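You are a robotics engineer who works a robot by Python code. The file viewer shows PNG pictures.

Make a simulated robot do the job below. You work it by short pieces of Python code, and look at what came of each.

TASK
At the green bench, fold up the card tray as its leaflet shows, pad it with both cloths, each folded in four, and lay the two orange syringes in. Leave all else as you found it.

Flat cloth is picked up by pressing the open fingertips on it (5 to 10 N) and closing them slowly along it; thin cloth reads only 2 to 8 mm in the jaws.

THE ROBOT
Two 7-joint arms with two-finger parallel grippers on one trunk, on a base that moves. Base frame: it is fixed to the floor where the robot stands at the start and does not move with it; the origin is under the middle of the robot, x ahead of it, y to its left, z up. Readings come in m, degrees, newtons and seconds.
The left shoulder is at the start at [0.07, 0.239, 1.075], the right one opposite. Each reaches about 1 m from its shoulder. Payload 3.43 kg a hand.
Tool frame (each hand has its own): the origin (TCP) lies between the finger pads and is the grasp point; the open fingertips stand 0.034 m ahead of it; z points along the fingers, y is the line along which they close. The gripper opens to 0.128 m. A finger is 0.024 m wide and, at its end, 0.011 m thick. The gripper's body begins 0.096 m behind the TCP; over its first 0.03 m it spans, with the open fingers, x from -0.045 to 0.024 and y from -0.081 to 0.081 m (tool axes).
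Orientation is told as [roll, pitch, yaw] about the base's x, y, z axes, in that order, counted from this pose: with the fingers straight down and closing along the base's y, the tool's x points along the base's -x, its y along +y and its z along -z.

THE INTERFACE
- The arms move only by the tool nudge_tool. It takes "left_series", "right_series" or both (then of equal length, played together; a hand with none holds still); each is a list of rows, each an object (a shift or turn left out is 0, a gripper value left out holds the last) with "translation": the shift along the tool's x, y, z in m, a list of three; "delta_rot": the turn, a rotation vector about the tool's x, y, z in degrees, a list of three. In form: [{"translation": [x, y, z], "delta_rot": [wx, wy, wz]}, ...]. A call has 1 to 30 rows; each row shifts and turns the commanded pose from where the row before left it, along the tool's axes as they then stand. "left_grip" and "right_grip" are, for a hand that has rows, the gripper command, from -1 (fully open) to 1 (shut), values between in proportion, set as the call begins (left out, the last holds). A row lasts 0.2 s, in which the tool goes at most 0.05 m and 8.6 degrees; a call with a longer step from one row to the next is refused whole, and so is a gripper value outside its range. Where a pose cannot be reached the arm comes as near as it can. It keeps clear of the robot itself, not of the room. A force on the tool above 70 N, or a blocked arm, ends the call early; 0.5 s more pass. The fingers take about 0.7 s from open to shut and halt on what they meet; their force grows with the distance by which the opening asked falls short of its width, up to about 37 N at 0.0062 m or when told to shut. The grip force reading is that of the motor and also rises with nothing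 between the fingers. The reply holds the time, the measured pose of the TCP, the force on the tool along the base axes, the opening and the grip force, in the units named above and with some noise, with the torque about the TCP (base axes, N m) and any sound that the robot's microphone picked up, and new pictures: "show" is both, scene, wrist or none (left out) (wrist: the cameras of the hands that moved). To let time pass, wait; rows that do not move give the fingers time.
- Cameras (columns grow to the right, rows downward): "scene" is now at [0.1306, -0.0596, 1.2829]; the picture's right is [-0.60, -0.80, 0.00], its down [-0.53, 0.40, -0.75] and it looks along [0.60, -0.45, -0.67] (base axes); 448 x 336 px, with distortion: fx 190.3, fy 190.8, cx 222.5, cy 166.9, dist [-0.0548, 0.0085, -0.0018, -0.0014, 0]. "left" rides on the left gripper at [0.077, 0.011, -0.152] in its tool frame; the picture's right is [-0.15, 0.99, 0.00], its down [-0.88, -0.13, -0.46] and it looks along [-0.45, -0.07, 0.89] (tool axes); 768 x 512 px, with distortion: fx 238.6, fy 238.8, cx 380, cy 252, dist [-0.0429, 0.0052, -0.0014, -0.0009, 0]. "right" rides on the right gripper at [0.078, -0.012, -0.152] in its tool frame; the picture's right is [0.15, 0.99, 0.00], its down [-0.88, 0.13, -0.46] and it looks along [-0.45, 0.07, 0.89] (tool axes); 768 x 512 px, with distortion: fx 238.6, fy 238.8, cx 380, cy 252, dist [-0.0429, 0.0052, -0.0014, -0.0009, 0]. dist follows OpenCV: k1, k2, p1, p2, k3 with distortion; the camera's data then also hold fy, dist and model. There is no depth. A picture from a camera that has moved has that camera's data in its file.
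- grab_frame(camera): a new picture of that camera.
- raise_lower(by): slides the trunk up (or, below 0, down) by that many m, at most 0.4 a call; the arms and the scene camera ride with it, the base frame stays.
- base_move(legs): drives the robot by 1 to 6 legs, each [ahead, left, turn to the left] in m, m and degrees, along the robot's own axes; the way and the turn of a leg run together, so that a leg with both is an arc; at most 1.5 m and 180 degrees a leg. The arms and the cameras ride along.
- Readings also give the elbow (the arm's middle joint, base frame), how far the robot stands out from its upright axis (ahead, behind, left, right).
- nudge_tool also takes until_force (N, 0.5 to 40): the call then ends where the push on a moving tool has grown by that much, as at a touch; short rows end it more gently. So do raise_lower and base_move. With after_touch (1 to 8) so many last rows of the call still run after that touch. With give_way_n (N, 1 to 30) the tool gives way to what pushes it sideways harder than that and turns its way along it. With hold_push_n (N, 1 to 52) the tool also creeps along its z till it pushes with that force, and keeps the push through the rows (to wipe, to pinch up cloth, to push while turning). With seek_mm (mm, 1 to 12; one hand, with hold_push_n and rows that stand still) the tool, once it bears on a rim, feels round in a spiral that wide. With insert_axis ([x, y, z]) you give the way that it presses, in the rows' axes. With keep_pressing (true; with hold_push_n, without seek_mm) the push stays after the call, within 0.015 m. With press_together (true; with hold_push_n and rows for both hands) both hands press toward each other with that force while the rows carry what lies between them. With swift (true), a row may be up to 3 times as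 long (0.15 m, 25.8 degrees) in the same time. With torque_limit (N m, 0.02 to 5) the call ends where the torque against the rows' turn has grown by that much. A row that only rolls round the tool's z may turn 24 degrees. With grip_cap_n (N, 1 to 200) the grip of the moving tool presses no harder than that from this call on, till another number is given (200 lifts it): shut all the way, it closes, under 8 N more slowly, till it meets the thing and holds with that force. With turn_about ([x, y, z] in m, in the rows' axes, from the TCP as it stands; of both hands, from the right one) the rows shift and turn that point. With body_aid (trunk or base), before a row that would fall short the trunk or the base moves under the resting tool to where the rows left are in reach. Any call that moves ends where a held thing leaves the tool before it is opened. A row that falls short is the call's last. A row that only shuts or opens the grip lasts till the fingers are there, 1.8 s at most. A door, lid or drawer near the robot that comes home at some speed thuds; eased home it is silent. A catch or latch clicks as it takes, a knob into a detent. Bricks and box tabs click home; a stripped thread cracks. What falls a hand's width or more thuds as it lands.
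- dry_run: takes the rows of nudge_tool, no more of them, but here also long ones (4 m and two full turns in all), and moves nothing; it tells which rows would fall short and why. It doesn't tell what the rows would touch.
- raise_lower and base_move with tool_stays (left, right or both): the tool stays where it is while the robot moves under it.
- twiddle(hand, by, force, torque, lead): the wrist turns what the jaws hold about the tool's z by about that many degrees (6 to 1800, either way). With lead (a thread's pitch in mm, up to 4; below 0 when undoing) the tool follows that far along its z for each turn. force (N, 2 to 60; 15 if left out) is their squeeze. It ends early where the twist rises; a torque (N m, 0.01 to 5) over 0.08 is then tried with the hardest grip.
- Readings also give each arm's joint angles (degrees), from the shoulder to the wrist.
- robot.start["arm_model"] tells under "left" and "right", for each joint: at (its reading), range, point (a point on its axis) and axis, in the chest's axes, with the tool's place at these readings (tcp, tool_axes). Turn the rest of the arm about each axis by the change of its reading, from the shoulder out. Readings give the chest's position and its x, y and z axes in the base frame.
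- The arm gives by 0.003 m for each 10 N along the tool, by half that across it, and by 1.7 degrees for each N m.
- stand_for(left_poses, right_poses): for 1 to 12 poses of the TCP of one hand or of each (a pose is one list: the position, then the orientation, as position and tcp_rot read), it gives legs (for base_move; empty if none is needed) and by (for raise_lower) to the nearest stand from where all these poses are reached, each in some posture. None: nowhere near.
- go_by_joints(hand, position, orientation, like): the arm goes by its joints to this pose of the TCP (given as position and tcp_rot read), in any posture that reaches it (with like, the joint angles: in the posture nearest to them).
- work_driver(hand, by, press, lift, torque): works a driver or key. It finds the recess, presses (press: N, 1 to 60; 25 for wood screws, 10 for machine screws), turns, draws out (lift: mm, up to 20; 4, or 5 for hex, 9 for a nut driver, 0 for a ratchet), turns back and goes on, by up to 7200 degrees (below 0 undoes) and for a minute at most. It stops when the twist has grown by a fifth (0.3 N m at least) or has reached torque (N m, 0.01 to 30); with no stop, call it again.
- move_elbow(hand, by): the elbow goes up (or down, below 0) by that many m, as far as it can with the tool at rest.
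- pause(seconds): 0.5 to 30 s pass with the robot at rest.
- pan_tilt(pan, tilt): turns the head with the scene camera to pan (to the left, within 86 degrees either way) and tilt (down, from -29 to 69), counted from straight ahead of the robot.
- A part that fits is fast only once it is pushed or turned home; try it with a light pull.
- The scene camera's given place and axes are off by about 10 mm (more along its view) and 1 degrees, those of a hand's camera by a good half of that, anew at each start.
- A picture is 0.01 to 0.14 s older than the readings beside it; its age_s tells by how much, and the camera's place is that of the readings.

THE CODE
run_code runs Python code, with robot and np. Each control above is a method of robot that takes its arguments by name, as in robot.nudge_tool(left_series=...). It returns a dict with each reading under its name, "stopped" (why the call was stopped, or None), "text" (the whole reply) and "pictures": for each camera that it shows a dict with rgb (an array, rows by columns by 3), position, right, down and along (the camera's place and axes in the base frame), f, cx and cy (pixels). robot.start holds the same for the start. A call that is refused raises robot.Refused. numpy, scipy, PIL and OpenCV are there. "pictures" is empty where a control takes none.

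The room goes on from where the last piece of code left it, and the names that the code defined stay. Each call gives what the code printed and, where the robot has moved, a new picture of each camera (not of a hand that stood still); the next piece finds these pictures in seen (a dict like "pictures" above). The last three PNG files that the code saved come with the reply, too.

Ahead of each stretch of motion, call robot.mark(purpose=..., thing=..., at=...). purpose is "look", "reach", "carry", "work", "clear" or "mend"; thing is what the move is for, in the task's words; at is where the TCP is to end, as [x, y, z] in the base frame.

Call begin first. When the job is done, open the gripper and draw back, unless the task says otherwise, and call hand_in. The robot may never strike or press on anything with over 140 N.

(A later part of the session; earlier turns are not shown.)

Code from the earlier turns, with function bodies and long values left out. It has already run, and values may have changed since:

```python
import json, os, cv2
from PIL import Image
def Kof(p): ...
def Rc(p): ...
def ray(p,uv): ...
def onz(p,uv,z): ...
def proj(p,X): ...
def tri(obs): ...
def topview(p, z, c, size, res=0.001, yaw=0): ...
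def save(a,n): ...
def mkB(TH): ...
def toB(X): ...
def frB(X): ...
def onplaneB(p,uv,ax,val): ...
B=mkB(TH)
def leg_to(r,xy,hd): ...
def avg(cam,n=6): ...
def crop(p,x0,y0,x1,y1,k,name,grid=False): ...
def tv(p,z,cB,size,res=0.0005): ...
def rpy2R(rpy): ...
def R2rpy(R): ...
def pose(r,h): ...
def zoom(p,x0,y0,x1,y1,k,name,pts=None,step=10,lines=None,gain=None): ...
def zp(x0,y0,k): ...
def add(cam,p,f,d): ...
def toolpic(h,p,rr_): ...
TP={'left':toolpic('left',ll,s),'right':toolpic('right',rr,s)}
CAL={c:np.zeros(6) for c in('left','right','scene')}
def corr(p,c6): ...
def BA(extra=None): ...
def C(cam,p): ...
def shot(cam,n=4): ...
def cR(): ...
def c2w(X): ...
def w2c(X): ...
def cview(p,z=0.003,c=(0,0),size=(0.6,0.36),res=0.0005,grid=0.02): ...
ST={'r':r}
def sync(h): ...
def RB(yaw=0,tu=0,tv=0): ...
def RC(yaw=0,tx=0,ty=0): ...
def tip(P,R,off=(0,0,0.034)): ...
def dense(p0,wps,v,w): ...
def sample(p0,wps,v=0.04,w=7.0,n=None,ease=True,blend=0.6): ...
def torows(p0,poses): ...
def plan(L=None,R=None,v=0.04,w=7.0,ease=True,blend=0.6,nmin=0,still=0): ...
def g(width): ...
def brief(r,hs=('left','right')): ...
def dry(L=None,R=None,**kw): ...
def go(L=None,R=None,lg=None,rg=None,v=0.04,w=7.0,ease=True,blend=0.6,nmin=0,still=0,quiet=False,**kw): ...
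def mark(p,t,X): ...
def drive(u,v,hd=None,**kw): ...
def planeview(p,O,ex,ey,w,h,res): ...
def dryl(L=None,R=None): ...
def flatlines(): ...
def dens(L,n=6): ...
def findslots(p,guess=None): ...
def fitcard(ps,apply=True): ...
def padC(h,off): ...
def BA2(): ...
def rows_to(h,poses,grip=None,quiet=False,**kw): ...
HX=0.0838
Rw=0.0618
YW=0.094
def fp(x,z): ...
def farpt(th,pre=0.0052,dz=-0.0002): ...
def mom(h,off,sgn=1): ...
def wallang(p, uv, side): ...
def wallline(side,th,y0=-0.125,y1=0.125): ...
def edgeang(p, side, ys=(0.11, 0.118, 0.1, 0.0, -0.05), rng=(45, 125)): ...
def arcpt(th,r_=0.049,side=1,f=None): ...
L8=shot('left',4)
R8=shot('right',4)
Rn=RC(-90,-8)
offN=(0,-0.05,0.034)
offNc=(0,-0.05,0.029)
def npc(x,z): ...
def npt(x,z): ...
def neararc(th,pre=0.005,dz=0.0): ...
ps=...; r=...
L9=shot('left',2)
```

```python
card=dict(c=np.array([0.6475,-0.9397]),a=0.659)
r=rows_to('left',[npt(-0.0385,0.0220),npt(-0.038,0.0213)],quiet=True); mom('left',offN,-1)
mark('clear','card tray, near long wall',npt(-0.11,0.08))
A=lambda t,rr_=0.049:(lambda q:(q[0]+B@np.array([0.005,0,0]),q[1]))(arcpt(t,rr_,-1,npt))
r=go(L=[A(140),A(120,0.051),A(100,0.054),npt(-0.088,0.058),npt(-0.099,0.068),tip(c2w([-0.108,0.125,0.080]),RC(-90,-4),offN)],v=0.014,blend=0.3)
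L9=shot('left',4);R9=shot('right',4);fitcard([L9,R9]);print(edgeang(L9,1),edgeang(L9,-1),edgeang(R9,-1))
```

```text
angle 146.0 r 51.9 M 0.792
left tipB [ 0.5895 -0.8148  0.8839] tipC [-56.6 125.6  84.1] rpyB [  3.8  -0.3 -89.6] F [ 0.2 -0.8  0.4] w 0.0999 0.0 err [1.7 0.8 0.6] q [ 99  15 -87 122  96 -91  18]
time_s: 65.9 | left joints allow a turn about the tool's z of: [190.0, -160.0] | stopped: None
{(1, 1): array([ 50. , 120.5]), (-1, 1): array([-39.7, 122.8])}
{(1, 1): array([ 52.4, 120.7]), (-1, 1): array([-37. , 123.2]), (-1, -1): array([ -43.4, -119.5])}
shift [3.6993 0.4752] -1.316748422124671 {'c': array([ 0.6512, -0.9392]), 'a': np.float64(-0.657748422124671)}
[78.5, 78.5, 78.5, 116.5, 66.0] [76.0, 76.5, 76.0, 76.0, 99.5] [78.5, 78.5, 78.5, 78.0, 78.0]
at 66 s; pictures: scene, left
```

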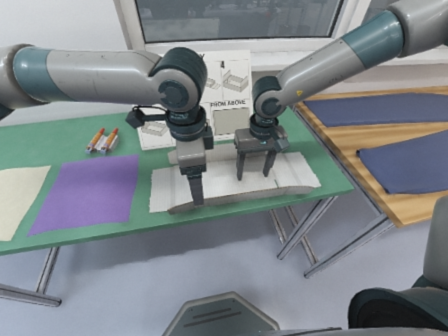

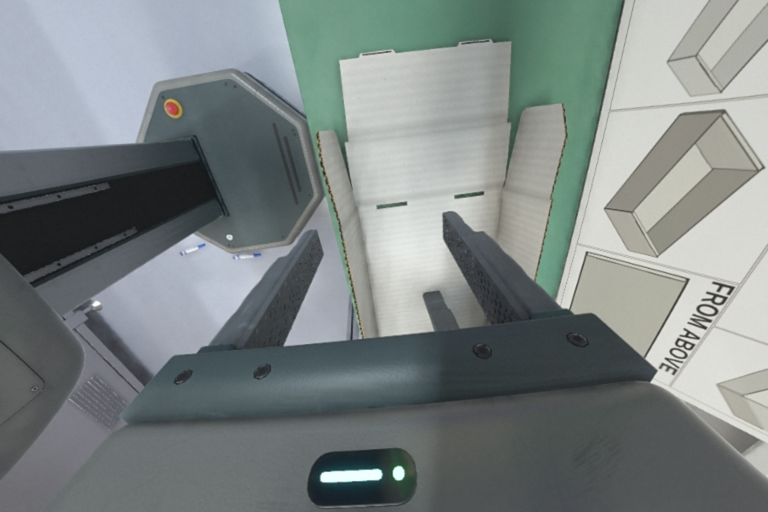

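```python
def earpt(phi,sx,sy,R,r_=0.045,z=0.022,extra=0.0,hx=0.089):
    t=np.radians(phi); e=np.array([-sx*np.sin(t),sy*np.cos(t)]); n=np.array([sx*np.cos(t),sy*np.sin(t)])
    d=0.0015+0.011*abs(np.cos(t))+0.012*abs(np.sin(t))+extra
    P=np.array([sx*hx,sy*0.1245])+r_*e+d*n
    return tip(c2w([P[0],P[1],z]),R)
Re=RC(-90,0,10)
mark('reach','card tray, near left ear',tip(c2w([-0.125,0.17,0.022]),Re))
r=go(L=[tip(c2w([-0.105,0.16,0.085]),Re),tip(c2w([-0.130,0.17,0.07]),Re),tip(c2w([-0.127,0.17,0.025]),Re)],lg=0.001,v=0.02,blend=0.4)
mark('work','card tray, near left ear',earpt(150,-1,1,Re))
r=rows_to('left',[earpt(t,-1,1,Re) for t in(-15,0,15,32,50,68,86,104,120,134,145,150)])
```

```text
left tipB [ 0.5282 -0.7672  0.8252] tipC [-124.9  170.6   25.4] rpyB [ -0.2 -10.3 -90.9] F [0.6 0.8 1.1] w 0.0 26.6 err [2.2 0.8 0.4] q [ 89  28 -86 138  88 -83  20]
time_s: 68.8 | left joints allow a turn about the tool's z of: [190.0, -150.0] | stopped: None
left tipB [ 0.602  -0.844   0.8223] tipC [-50.3  94.6  22.5] rpyB [ -0.4 -10.1 -90.9] F [0.  1.9 1.6] w 0.0 26.7 err [1.7 0.6 0.5] q [ 89  18 -87 120  89 -82  11]
time_s: 71.7 | left joints allow a turn about the tool's z of: [180.0, -160.0] | stopped: None
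at 72 s; pictures: scene, left
```

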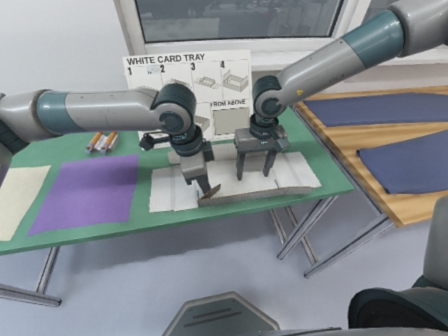

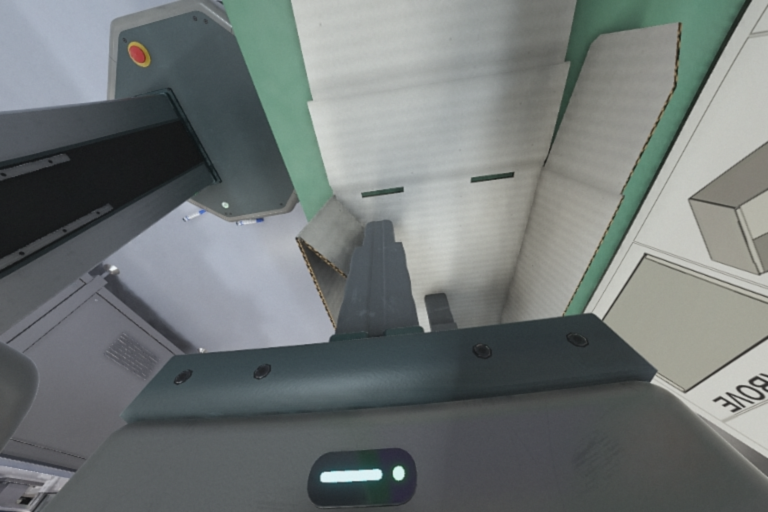

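```python
def wall3(sx,th,h,y): 
    t=np.radians(th); return np.array([sx*(HX+h*np.cos(t)),y,0.0015+h*np.sin(t)])
def ear3(sx,sy,th,phi,r_,h):
    t=np.radians(th);f=np.radians(phi); nin=np.array([-sx*np.sin(t),0,np.cos(t)])
    return wall3(sx,th,h,sy*0.1245)+r_*(np.cos(f)*np.array([0,sy,0])+np.sin(f)*nin)
EARP=[(0,.003),(.077,.003),(.0805,.007),(.0805,.045),(.056,.057),(0,.061)]
def end3(sy,a1,a2,a3,s_,x):
    segs=[(0.0645,a1),(0.006,a1+a2),(0.07,a1+a2+a3)]; P=np.array([x,sy*0.1275,0.0015])
    for L_,a in segs:
        l=min(s_,L_); P=P+l*np.array([0,sy*np.cos(np.radians(a)),np.sin(np.radians(a))]); s_-=l
        if s_<=0: break
    return P
def model(wn=77,wf=77,ears=None,ends=None):
    Ls=[]; W={-1:wn,1:wf}
    for sx in(-1,1): Ls.append([wall3(sx,W[sx],0,-.1245),wall3(sx,W[sx],.0625,-.1245),wall3(sx,W[sx],.0625,.1245),wall3(sx,W[sx],0,.1245)])
    for (sx,sy),phi in (ears or {}).items(): Ls.append([ear3(sx,sy,W[sx],phi,*q) for q in EARP])
    for sy,a in (ends or {}).items():
        half=[(0,.085),(.0645,.085),(.0645,.0815),(.0705,.0815),(.1315,.078)]
        Ls.append([end3(sy,*a,s_,x) for s_,x in half]+[end3(sy,*a,s_,-x) for s_,x in half[::-1]])
        Ls.append([end3(sy,*a,.0645,.085),end3(sy,*a,.0645,-.085)])
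    return Ls
def over(p,box,k,name,**kw):
    zoom(p,*box,k,name,lines=[proj(p,[c2w(q) for q in dens(L,4)]) for L in model(**kw)])
La=shot('left',3);Ra=shot('right',3);Sa=shot('scene',6)
over(La,(260,140,480,350),5,'a.png',wn=72,ears={(-1,1):145})
over(Ra,(440,60,768,380),3,'b.png',wn=72,ears={(-1,1):145})
print(edgeang(Ra,-1))
```

```text
[76.5, 76.5, 76.5, 76.0, 76.0]
at 72 s; pictures: a.png, b.png
```

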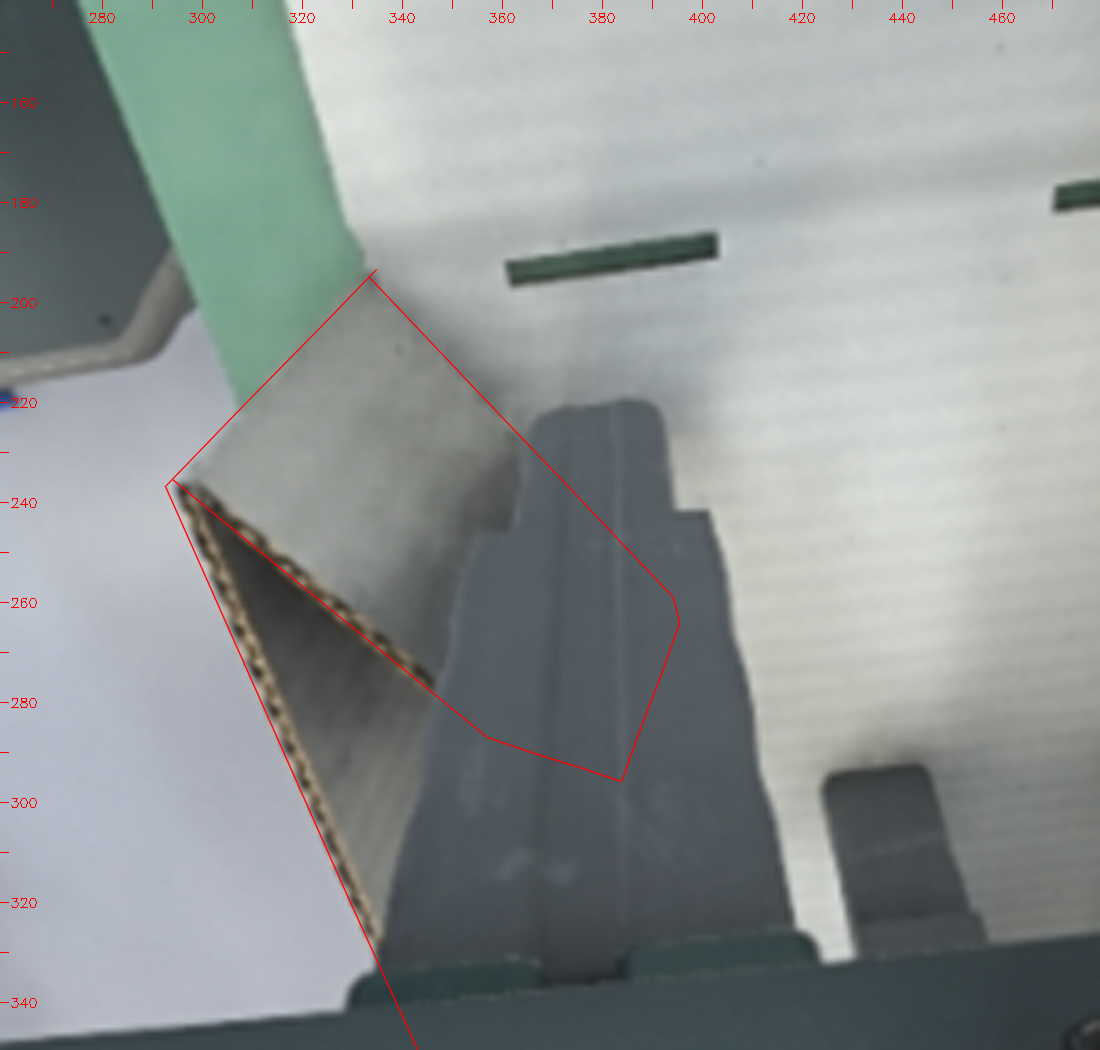

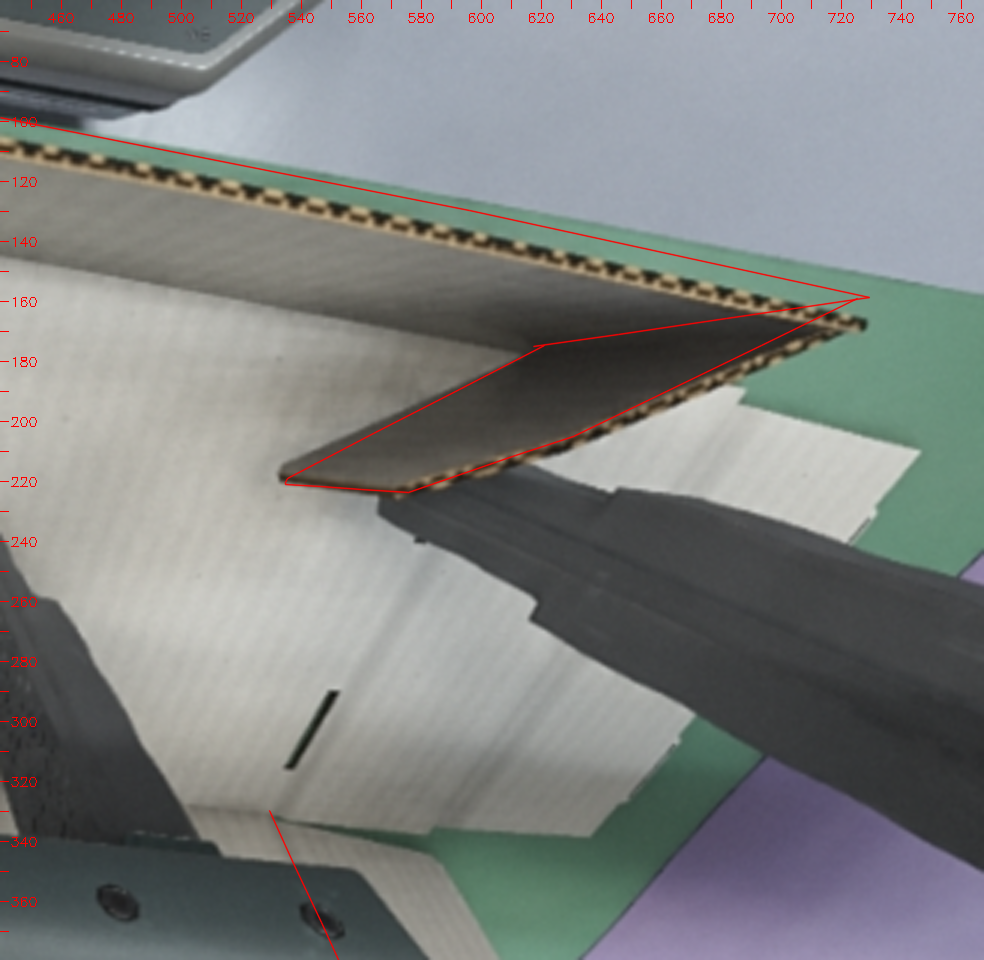

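```python
mark('reach','card tray, far left ear',tip(c2w([0.127,0.17,0.025]),Re))
r=go(L=[earpt(125,-1,1,Re,z=0.026),earpt(100,-1,1,Re,z=0.035),earpt(78,-1,1,Re,z=0.055),tip(c2w([-0.03,0.16,0.082]),Re),tip(c2w([0.11,0.17,0.082]),Re)+(0.035,),tip(c2w([0.130,0.17,0.065]),Re),tip(c2w([0.128,0.17,0.025]),Re)],v=0.018,blend=0.4)
La=shot('left',3);Ra=shot('right',3);Sa=shot('scene',6)
over(La,(100,60,420,350),4,'a.png',ears={(-1,1):80,(1,1):-8})
over(Ra,(440,60,768,380),3,'b.png',ears={(-1,1):80})
```

```text
left tipB [ 0.7828 -0.7709  0.8237] tipC [129.7 169.7  23.9] rpyB [ -0.4 -10.2 -91. ] F [-0.1  0.9  1.2] w 0.0 26.9 err [ 1.9 -0.2 -1.1] q [ 88  23 -85  92  93 -85 -23]
time_s: 75.4 | left joints allow a turn about the tool's z of: [140.0, -190.0] | stopped: None
at 75 s; pictures: scene, left, a.png, b.png
```

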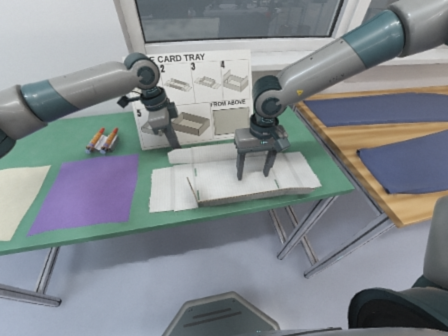

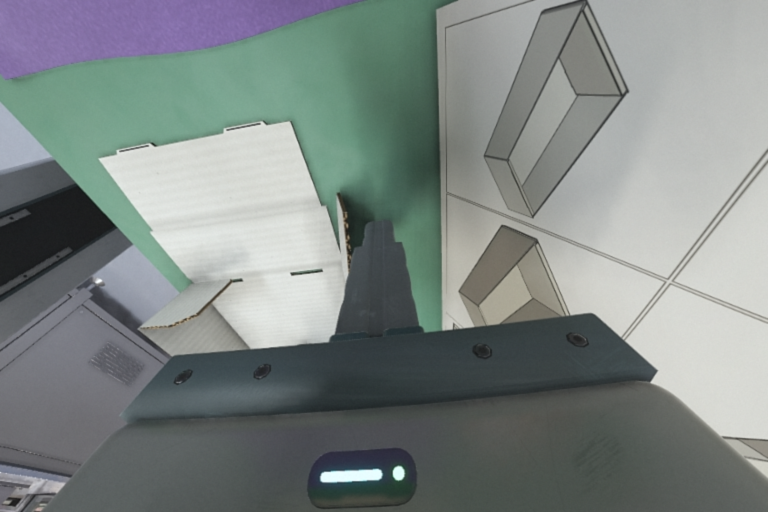

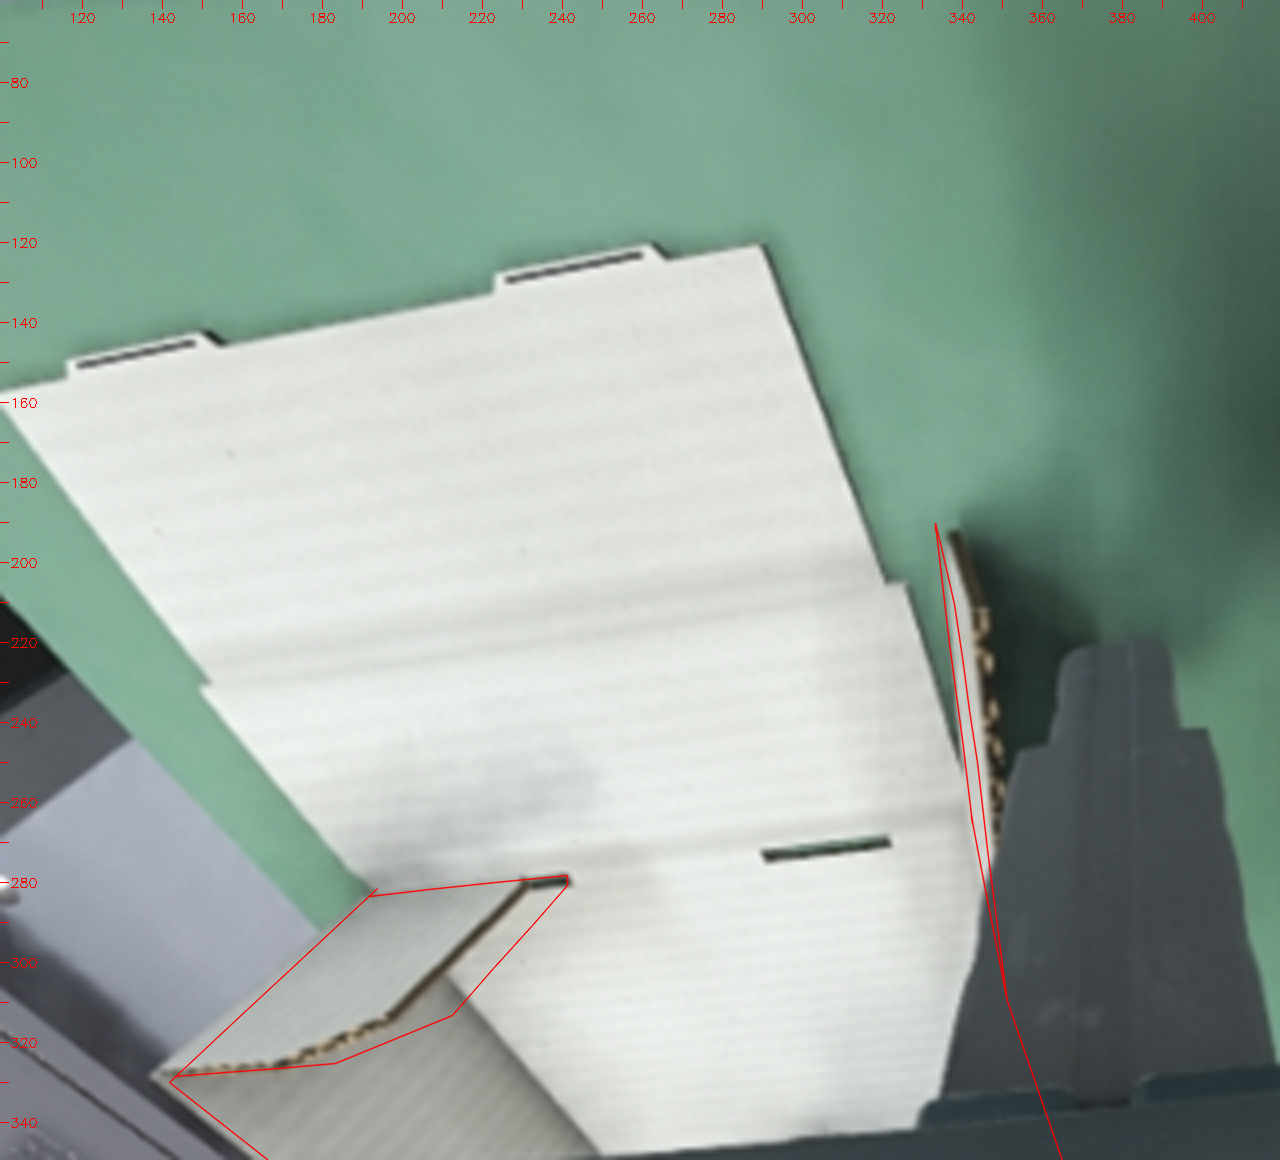

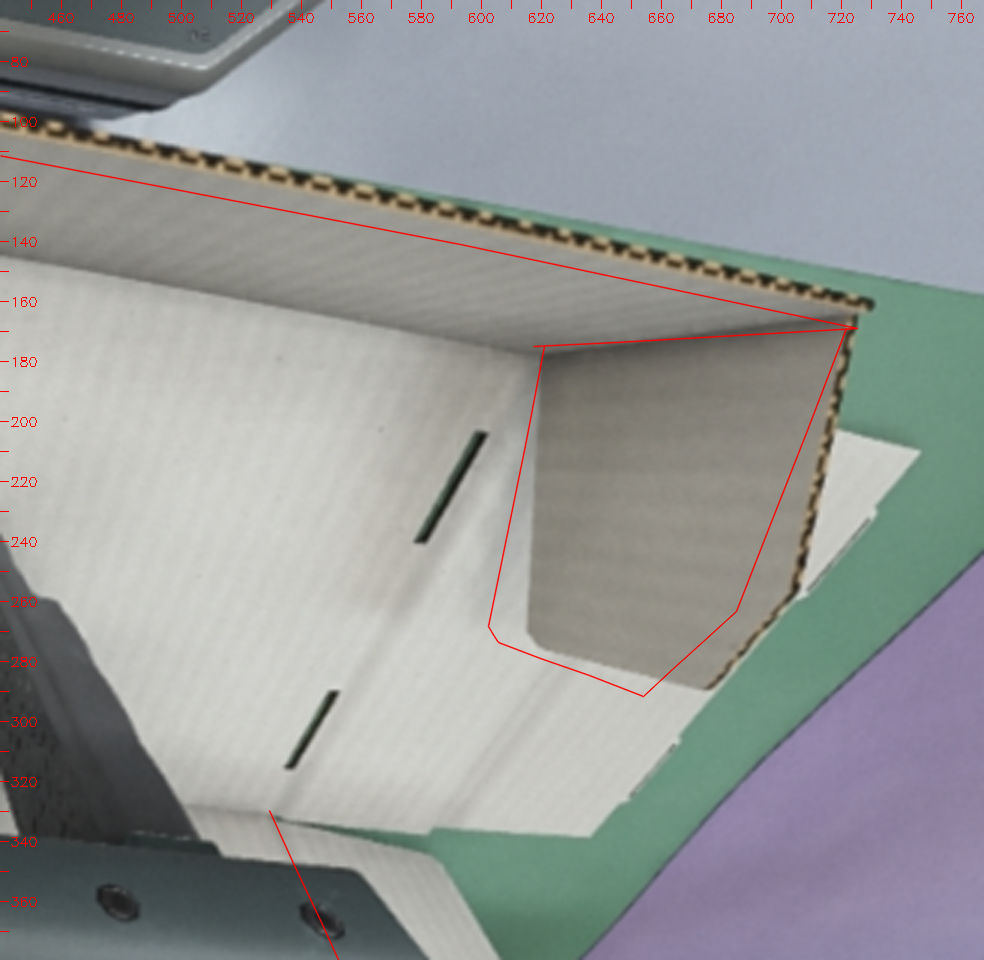

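```python
mark('work','card tray, far left ear',earpt(152,1,1,Re))
r=rows_to('left',[earpt(t,1,1,Re) for t in(-15,0,15,32,50,68,86,104,120,135,147,153)])
La=shot('left',3);over(La,(260,140,520,350),4,'a.png',wn=72,wf=75,ears={(-1,1):75,(1,1):148})
```

```text
left tipB [ 0.707  -0.8477  0.821 ] tipC [54.8 92.1 21.2] rpyB [ -0.4 -10.1 -90.9] F [-0.4  2.2  0.9] w 0.0 27.2 err [ 1.4  0.1 -0.8] q [ 89  17 -87 101  91 -83  -7]
time_s: 78.4 | left joints allow a turn about the tool's z of: [160.0, -180.0] | stopped: None
at 78 s; pictures: scene, left, a.png
```

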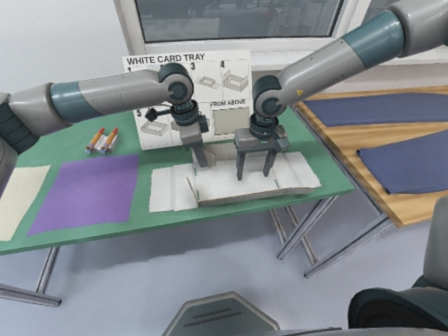

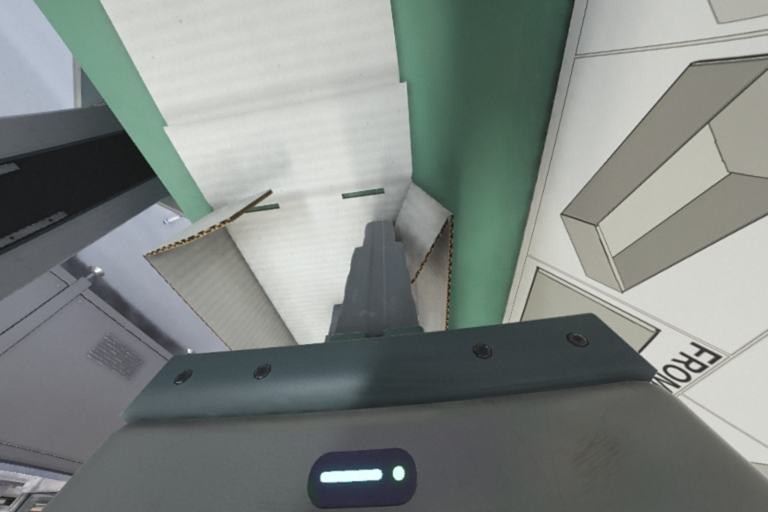

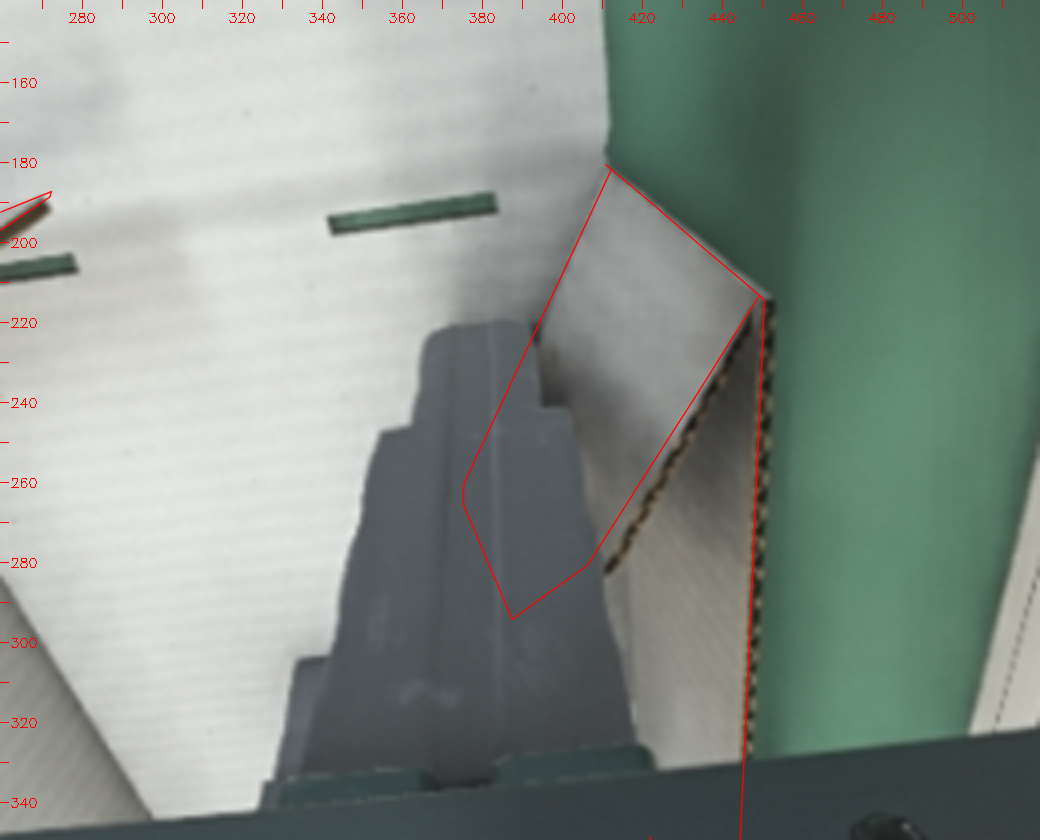

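```python
for h,pts in (('left',[(122,417),(663,364),(128,427),(668,381),(45,508),(762,490)]),('right',[(157,362),(597,398),(150,368),(590,406),(55,480),(672,505)])):
    q=corr(TP[h],CAL[h])
    for uv in pts:
        o,d=ray(q,uv); print(h,uv,[(o+d*(x-o[0])/d[0]).round(4) for x in(0.0225,0.03)])
q=corr(TP['left'],CAL['left'])
for uv in [(365,226),(392,224),(362,246),(394,242),(354.5,247),(401.5,242),(336,333),(418,326),(378,220)]:
    o,d=ray(q,uv); print(uv,(o+d*(0.0115-o[0])/d[0]).round(4))
Sa=shot('scene',8)
def handbox(h,hw=0.081):
    t,R=pose(ST['r'],h); Ls=[]
    for z in(-0.096,-0.126,-0.16):
        Ls.append([t+R@np.array([x,y,z]) for x,y in[(-.045,-hw),(-.045,hw),(.024,hw),(.024,-hw),(-.045,-hw)]])
    return Ls
zoom(Sa,140,60,310,200,8,'a.png',lines=[proj(Sa,L) for h in('left','right') for L in handbox(h)])
```

```text
left (122, 417) [array([ 0.0225, -0.062 , -0.1156]), array([ 0.03  , -0.0517, -0.12  ])]
left (663, 364) [array([ 0.0225,  0.0661, -0.1142]), array([ 0.03  ,  0.0582, -0.1187])]
left (128, 427) [array([ 0.0225, -0.0578, -0.1181]), array([ 0.03  , -0.0481, -0.1221])]
left (668, 381) [array([ 0.0225,  0.0633, -0.1179]), array([ 0.03  ,  0.0558, -0.1219])]
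left (45, 508) [array([ 0.0225, -0.0611, -0.132 ]), array([ 0.03  , -0.0509, -0.1341])]
left (762, 490) [array([ 0.0225,  0.0594, -0.1344]), array([ 0.03  ,  0.0525, -0.1361])]
right (157, 362) [array([ 0.0225, -0.0617, -0.1175]), array([ 0.03  , -0.0555, -0.1224])]
right (597, 398) [array([ 0.0225,  0.0637, -0.1153]), array([ 0.03  ,  0.0544, -0.1204])]
right (150, 368) [array([ 0.0225, -0.062 , -0.1194]), array([ 0.03  , -0.0558, -0.124 ])]
right (590, 406) [array([ 0.0225,  0.059 , -0.1179]), array([ 0.03  ,  0.0503, -0.1228])]
right (55, 480) [array([ 0.0225, -0.06  , -0.1417]), array([ 0.03  , -0.054 , -0.1436])]
right (672, 505) [array([ 0.0225,  0.0613, -0.1394]), array([ 0.03  ,  0.0523, -0.1416])]
(365, 226) [ 0.0115 -0.0099  0.0242]
(392, 224) [0.0115 0.0106 0.0209]
(362, 246) [ 0.0115 -0.0099 -0.0106]
(394, 242) [ 0.0115  0.0104 -0.0107]
(354.5, 247) [ 0.0115 -0.0148 -0.0106]
(401.5, 242) [ 0.0115  0.015  -0.0121]
(336, 333) [ 0.0115 -0.0149 -0.0824]
(418, 326) [ 0.0115  0.0152 -0.0831]
(378, 220) [0.0115 0.     0.0338]
at 78 s; pictures: a.png
```

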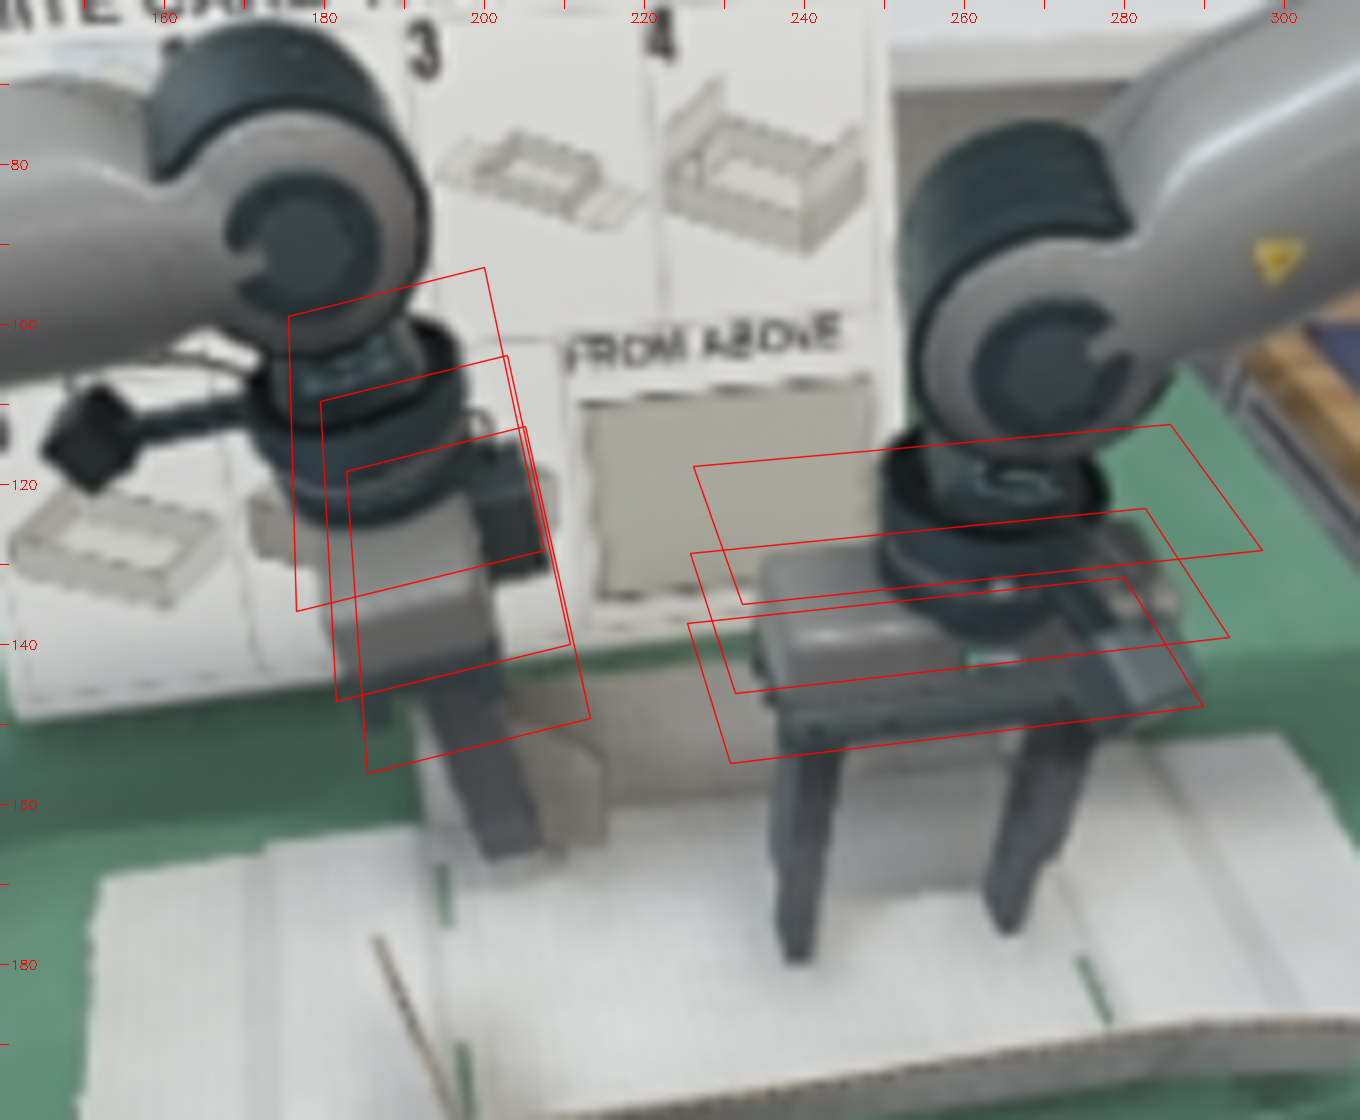

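```python
RE=RC(0,0,4.5); offO=(0,0.03,0.034)
def ep(y,z,R=None,off=None,x=0.0): return tip(c2w([x,y,z]),RE if R is None else R,offO if off is None else off)
mark('reach','card tray, left end flap',ep(0.256,0))
r=go(L=[earpt(125,1,1,Re,z=0.026),earpt(100,1,1,Re,z=0.035),earpt(76,1,1,Re,z=0.056),tip(c2w([0.03,0.175,0.088]),RC(-85,0,9))],v=0.018,blend=0.4,quiet=True)
r=go(L=[tip(c2w([0.01,0.225,0.075]),RC(-25,0,6)),ep(0.268,0.025),ep(0.267,0.004)+(0.012,)],lg=0.06,v=0.03,w=8.0,blend=0.5)
La=shot('left',3);Ra=shot('right',3);fitcard([La,Ra])
over(La,(130,40,520,350),3,'a.png',wn=72,wf=72,ears={(-1,1):75,(1,1):78},ends={1:(0,0,0)})
print(padC('left',offO)*1000, edgeang(La,1),edgeang(La,-1))
```

```text
left tipB [ 0.6558 -0.7015  0.8052] tipC [  1.9 237.7   5.4] rpyB [-4.7  0.4 -0.8] F [0.4 1.1 0. ] w 0.06 0.0 err [ 2.1  0.7 -0.9] q [ 91  34 -92 119  91 -84  84]
time_s: 83.8 | left joints allow a turn about the tool's z of: [250.0, -90.0] | stopped: None
{(-1, -1): array([ -44.2, -119.4])}
{(1, 1): array([ 45.7, 121.4]), (-1, 1): array([-43.6, 121.8]), (-1, -1): array([ -44.1, -120.9])}
shift [0.6932 0.6314] -0.22625510752683134 {'c': array([ 0.6519, -0.9386]), 'a': np.float64(-0.8840035296515023)}
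[  0.1636 266.9727   2.9571] [121.0, 124.5, 118.5, 75.5, 73.5] [72.0, 72.0, 72.0, 115.0, 122.5]
at 84 s; pictures: scene, left, a.png
```

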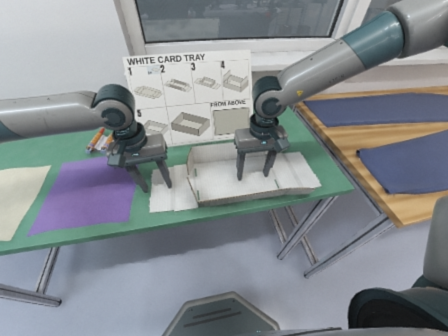

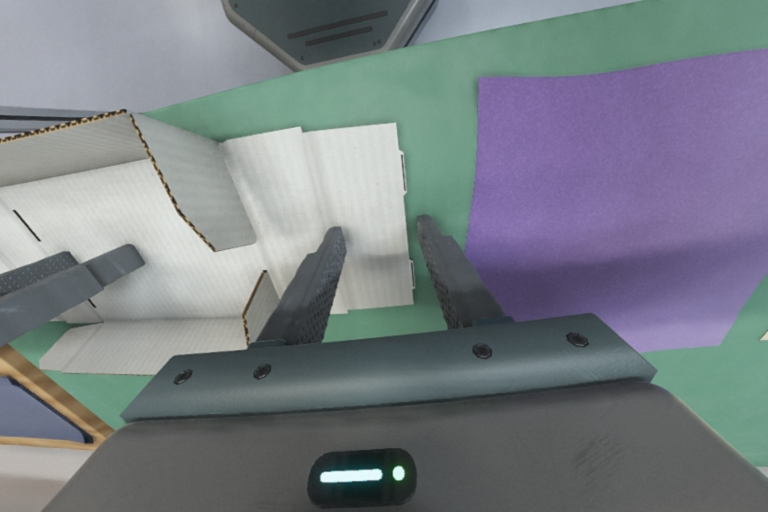

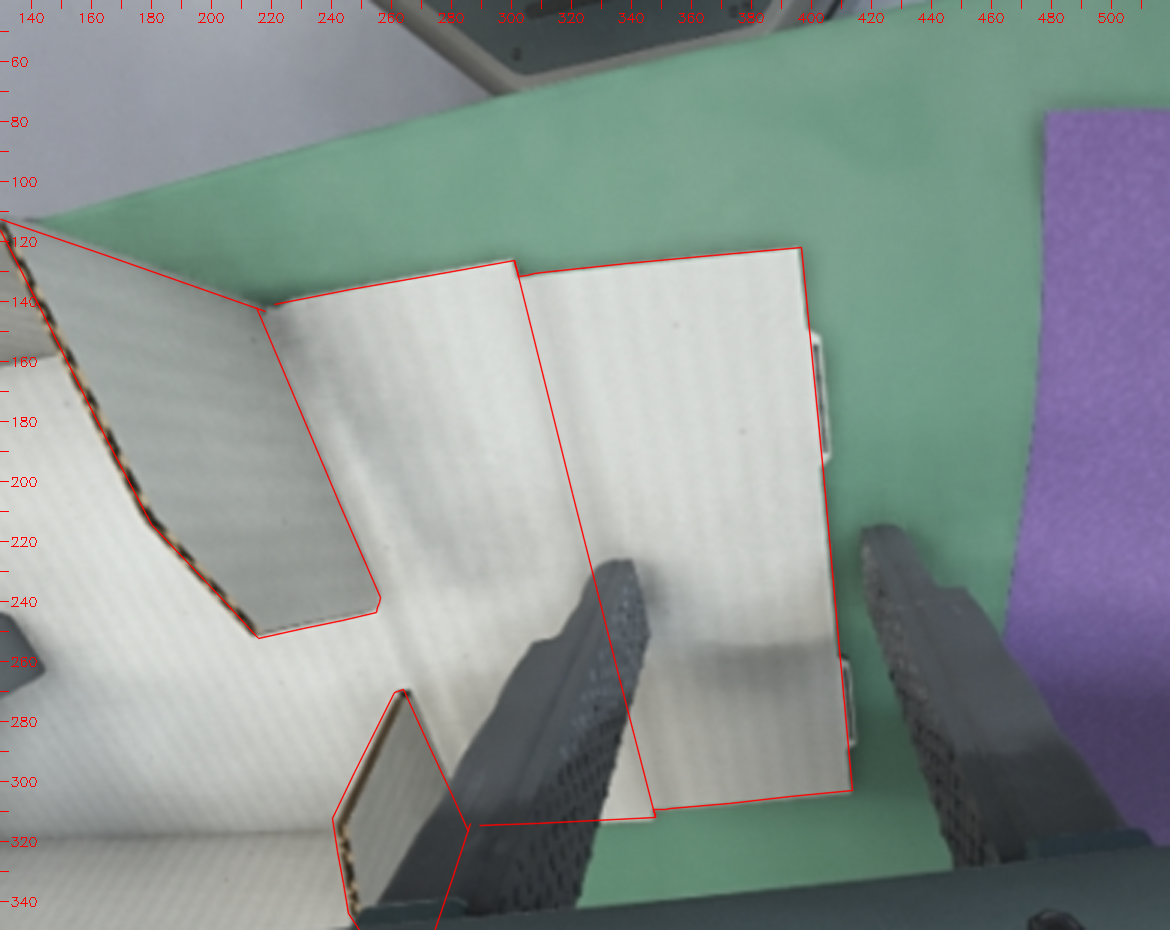

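```python
RE=RC(0,0,4.5); HY=0.1275; RL_=0.131
def endarc(th,pre=0.0035,dz=-0.0002,r_=RL_):
    t=np.radians(th); return ep(HY+r_*np.cos(t)-pre,dz+r_*np.sin(t))
mark('work','card tray, left end flap',endarc(70))
r=rows_to('left',[ep(0.265,0.0003),ep(0.261,-0.0002),ep(0.258,-0.0002),ep(0.256,-0.0002),endarc(0)])
print(padC('left',offO)*1000)
Fy=toB(r['left_ft_force'])[1]
if 4.5<Fy<12:
    r=rows_to('left',[endarc(t) for t in(1,2.5,5,8,11,14)]); print(padC('left',offO)*1000)
```

```text
left tipB [ 0.657  -0.7106  0.8027] tipC [  1.6 228.    2.9] rpyB [-4.1  0.3 -1.2] F [-0.5  6.1  4.8] w 0.0606 2.6 err [1.9 2.7 0.8] q [ 91  33 -92 118  91 -84  85]
time_s: 85.0 | left joints allow a turn about the tool's z of: [250.0, -80.0] | stopped: None
[  1.775  257.9606   0.7426]
left tipB [ 0.657  -0.7148  0.8324] tipC [  1.7 223.8  32.6] rpyB [-4.2  0.5 -1.2] F [-0.6  5.7  1. ] w 0.0606 2.1 err [ 2.   2.4 -1.2] q [ 94  32 -90 118  94 -86  85]
time_s: 86.7 | left joints allow a turn about the tool's z of: [250.0, -90.0] | stopped: None
[  1.8235 253.6818  30.3955]
at 87 s; pictures: scene, left
```

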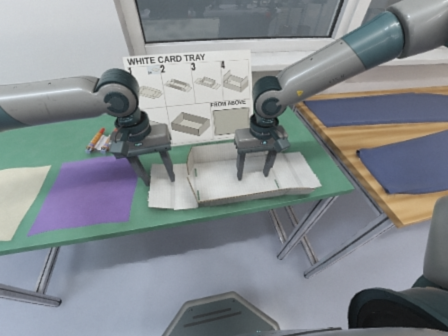

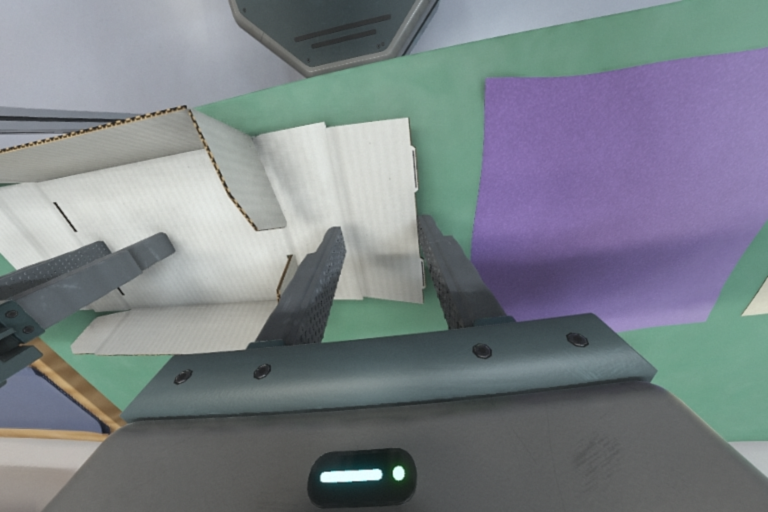

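```python
ps=[endarc(t) for t in(18,24,31,38)]+[endarc(46,0.003,-0.001),endarc(54,0.003,-0.002),endarc(62,0.003,-0.004),endarc(70,0.002,-0.006),endarc(77,0.002,-0.008),endarc(81,0.002,-0.009)]
mark('work','card tray, left end flap',ps[-1])
r=rows_to('left',ps); print(padC('left',offO)*1000)
La=shot('left',3);Ra=shot('right',3);Sa=shot('scene',6)
kw=dict(wn=72,wf=72,ears={(-1,1):84,(1,1):84},ends={1:(77,4,4)})
over(La,(200,100,520,350),4,'a.png',**kw);over(Ra,(440,60,768,512),2,'b.png',**kw)
```

```text
left tipB [ 0.6557 -0.8221  0.9221] tipC [  2.  116.5 122.3] rpyB [-4.6  0.4 -1.3] F [0.3 1.7 0.5] w 0.06 0.0 err [ 2.3  0.4 -0.4] q [101  18 -86 108 103 -89  90]
time_s: 89.2 | left joints allow a turn about the tool's z of: [260.0, -130.0] | stopped: None
[  2.1901 146.4116 119.9044]
at 89 s; pictures: scene, left, a.png, b.png
```

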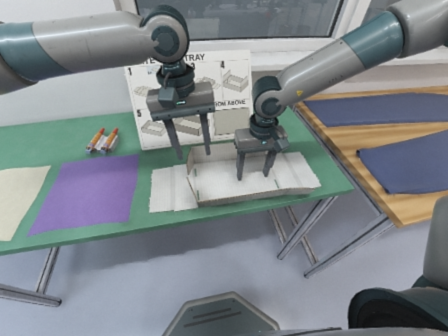

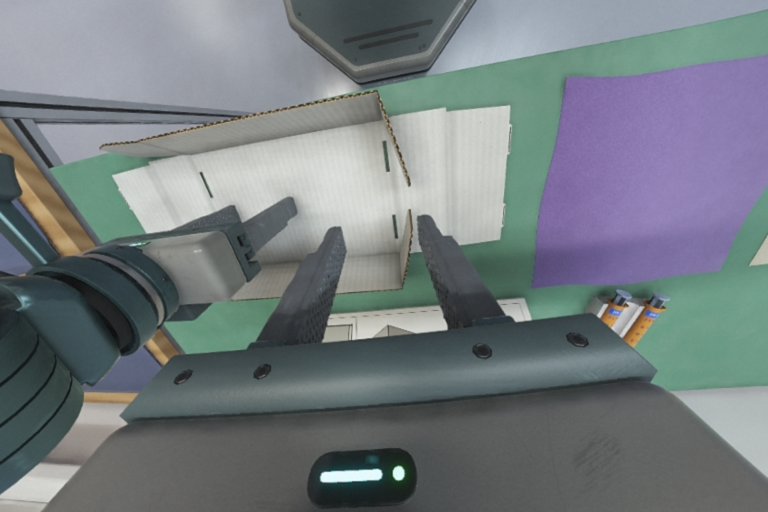

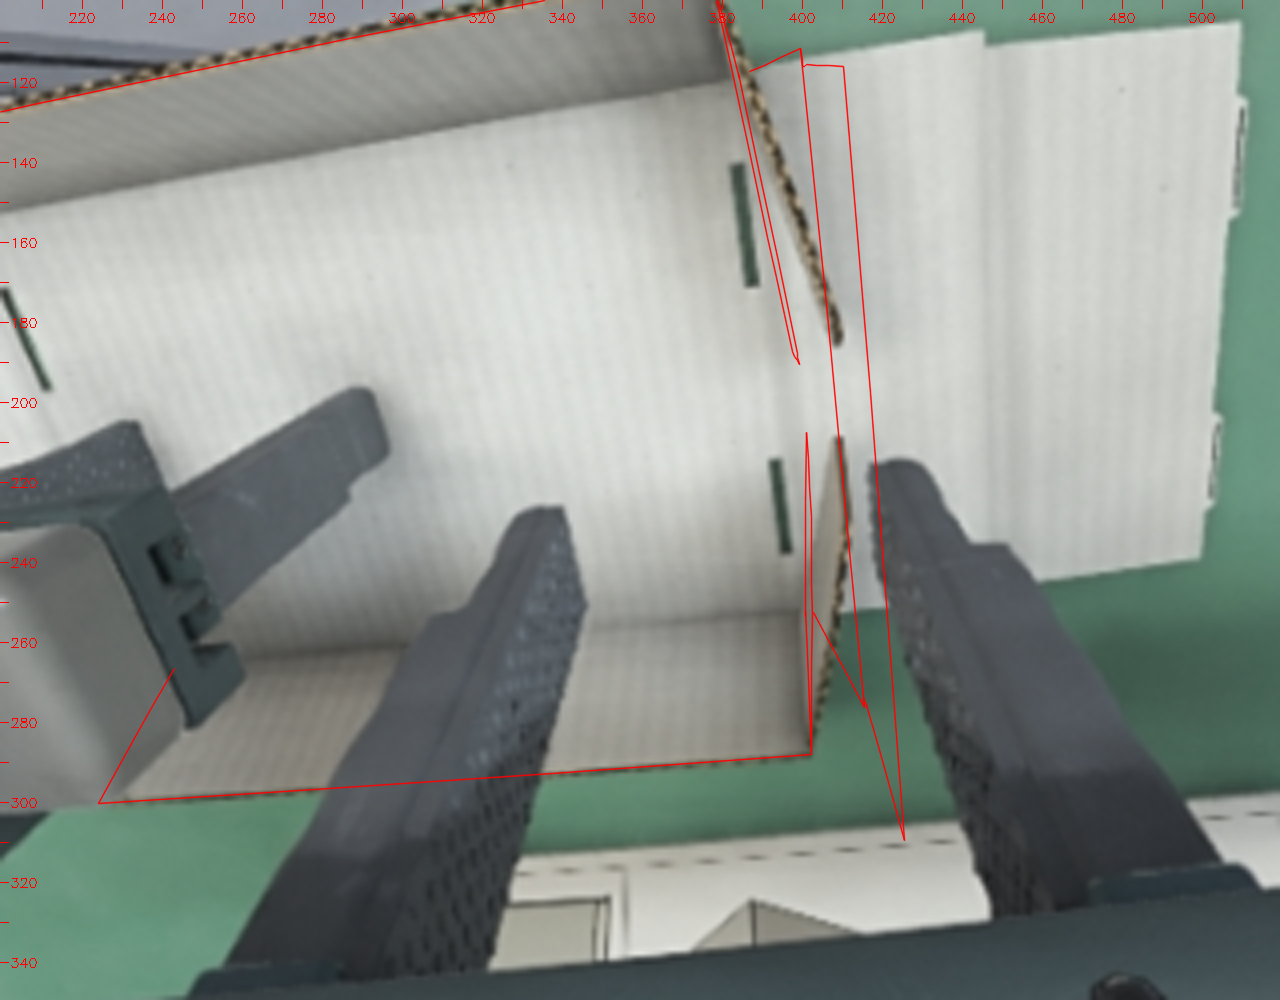

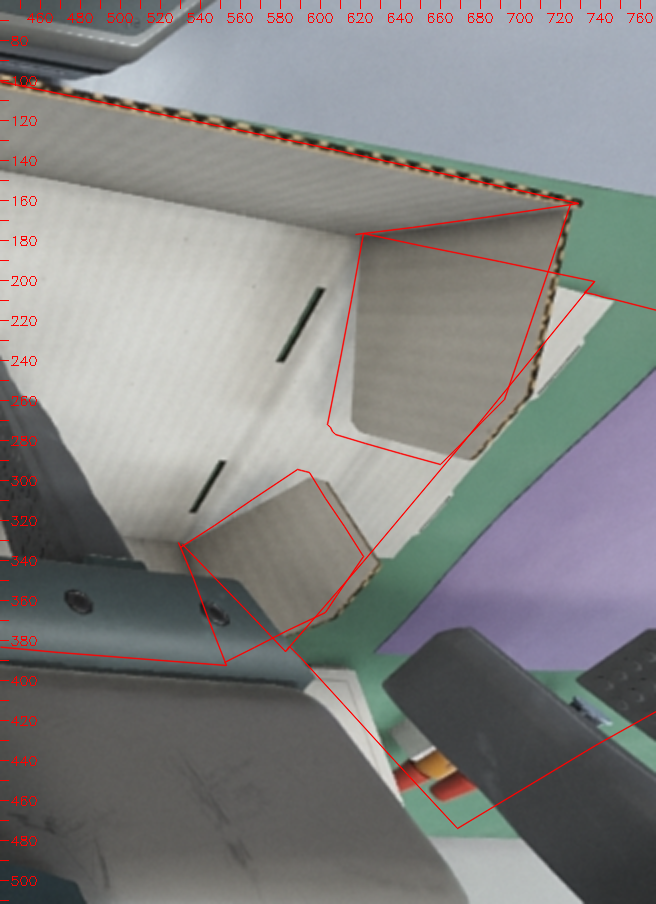

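```python
fs=sorted(os.listdir('pics'),key=lambda f:os.path.getmtime('pics/'+f)); print(len(fs),fs[-40:])
print({k:type(v) for k,v in seen.items()})
```

```text
544 ['133_left.png', '194_right.json', '151_left.png', '251_scene.json', '022_right.json', '098_scene.png', '228_scene.json', '095_scene.json', '109_right.json', '003_left.png', '166_right.json', '067_right.json', '245_left.png', '069_scene.png', '244_left.png', '215_scene.json', '107_right.json', '223_scene.json', '020_right.png', '133_right.png', '144_right.json', '026_left.png', '157_left.png', '166_right.png', '187_right.png', '061_scene.png', '176_right.json', '001_scene.json', '094_left.json', '119_left.json', '255_left.json', '000_right.json', '194_right.png', '161_left.json', '077_left.json', '120_left.json', '012_scene.json', '061_left.png', '017_right.png', '238_right.png']
{'scene': <class 'dict'>, 'right': <class 'dict'>, 'left': <class 'dict'>}
at 89 s; pictures: none, as the robot has not moved
```

```python
lf=sorted(f for f in os.listdir('pics') if f.endswith('left.json'))[-8:]
for f in lf: print(f,json.load(open('pics/'+f)).get('position'))
def loadpic(f,cam):
    d=json.load(open('pics/'+f)); d={k:(np.array(v) if isinstance(v,list) else v) for k,v in d.items()}; d['rgb']=np.array(Image.open('pics/'+f.replace('.json','.png')).convert('RGB')); return C(cam,d)
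zs=[json.load(open('pics/'+f))['position'][2] for f in lf]
f=[f for f,z in zip(lf,zs) if 1.0<z<1.05][-1]; print(f)
P14=loadpic(f,'left')
zoom(P14,230,100,470,330,5,'a.png')
```

```text
233_left.json [0.3825, -0.8022, 0.9897]
234_left.json [0.3825, -0.8022, 0.9897]
238_left.json [0.3825, -0.8022, 0.9897]
241_left.json [0.3803, -0.8164, 1.0172]
243_left.json [0.3511, -0.9181, 1.1067]
244_left.json [0.3511, -0.9181, 1.1067]
245_left.json [0.3511, -0.9181, 1.1067]
255_left.json [0.3511, -0.9181, 1.1067]
241_left.json
at 89 s; pictures: a.png
```

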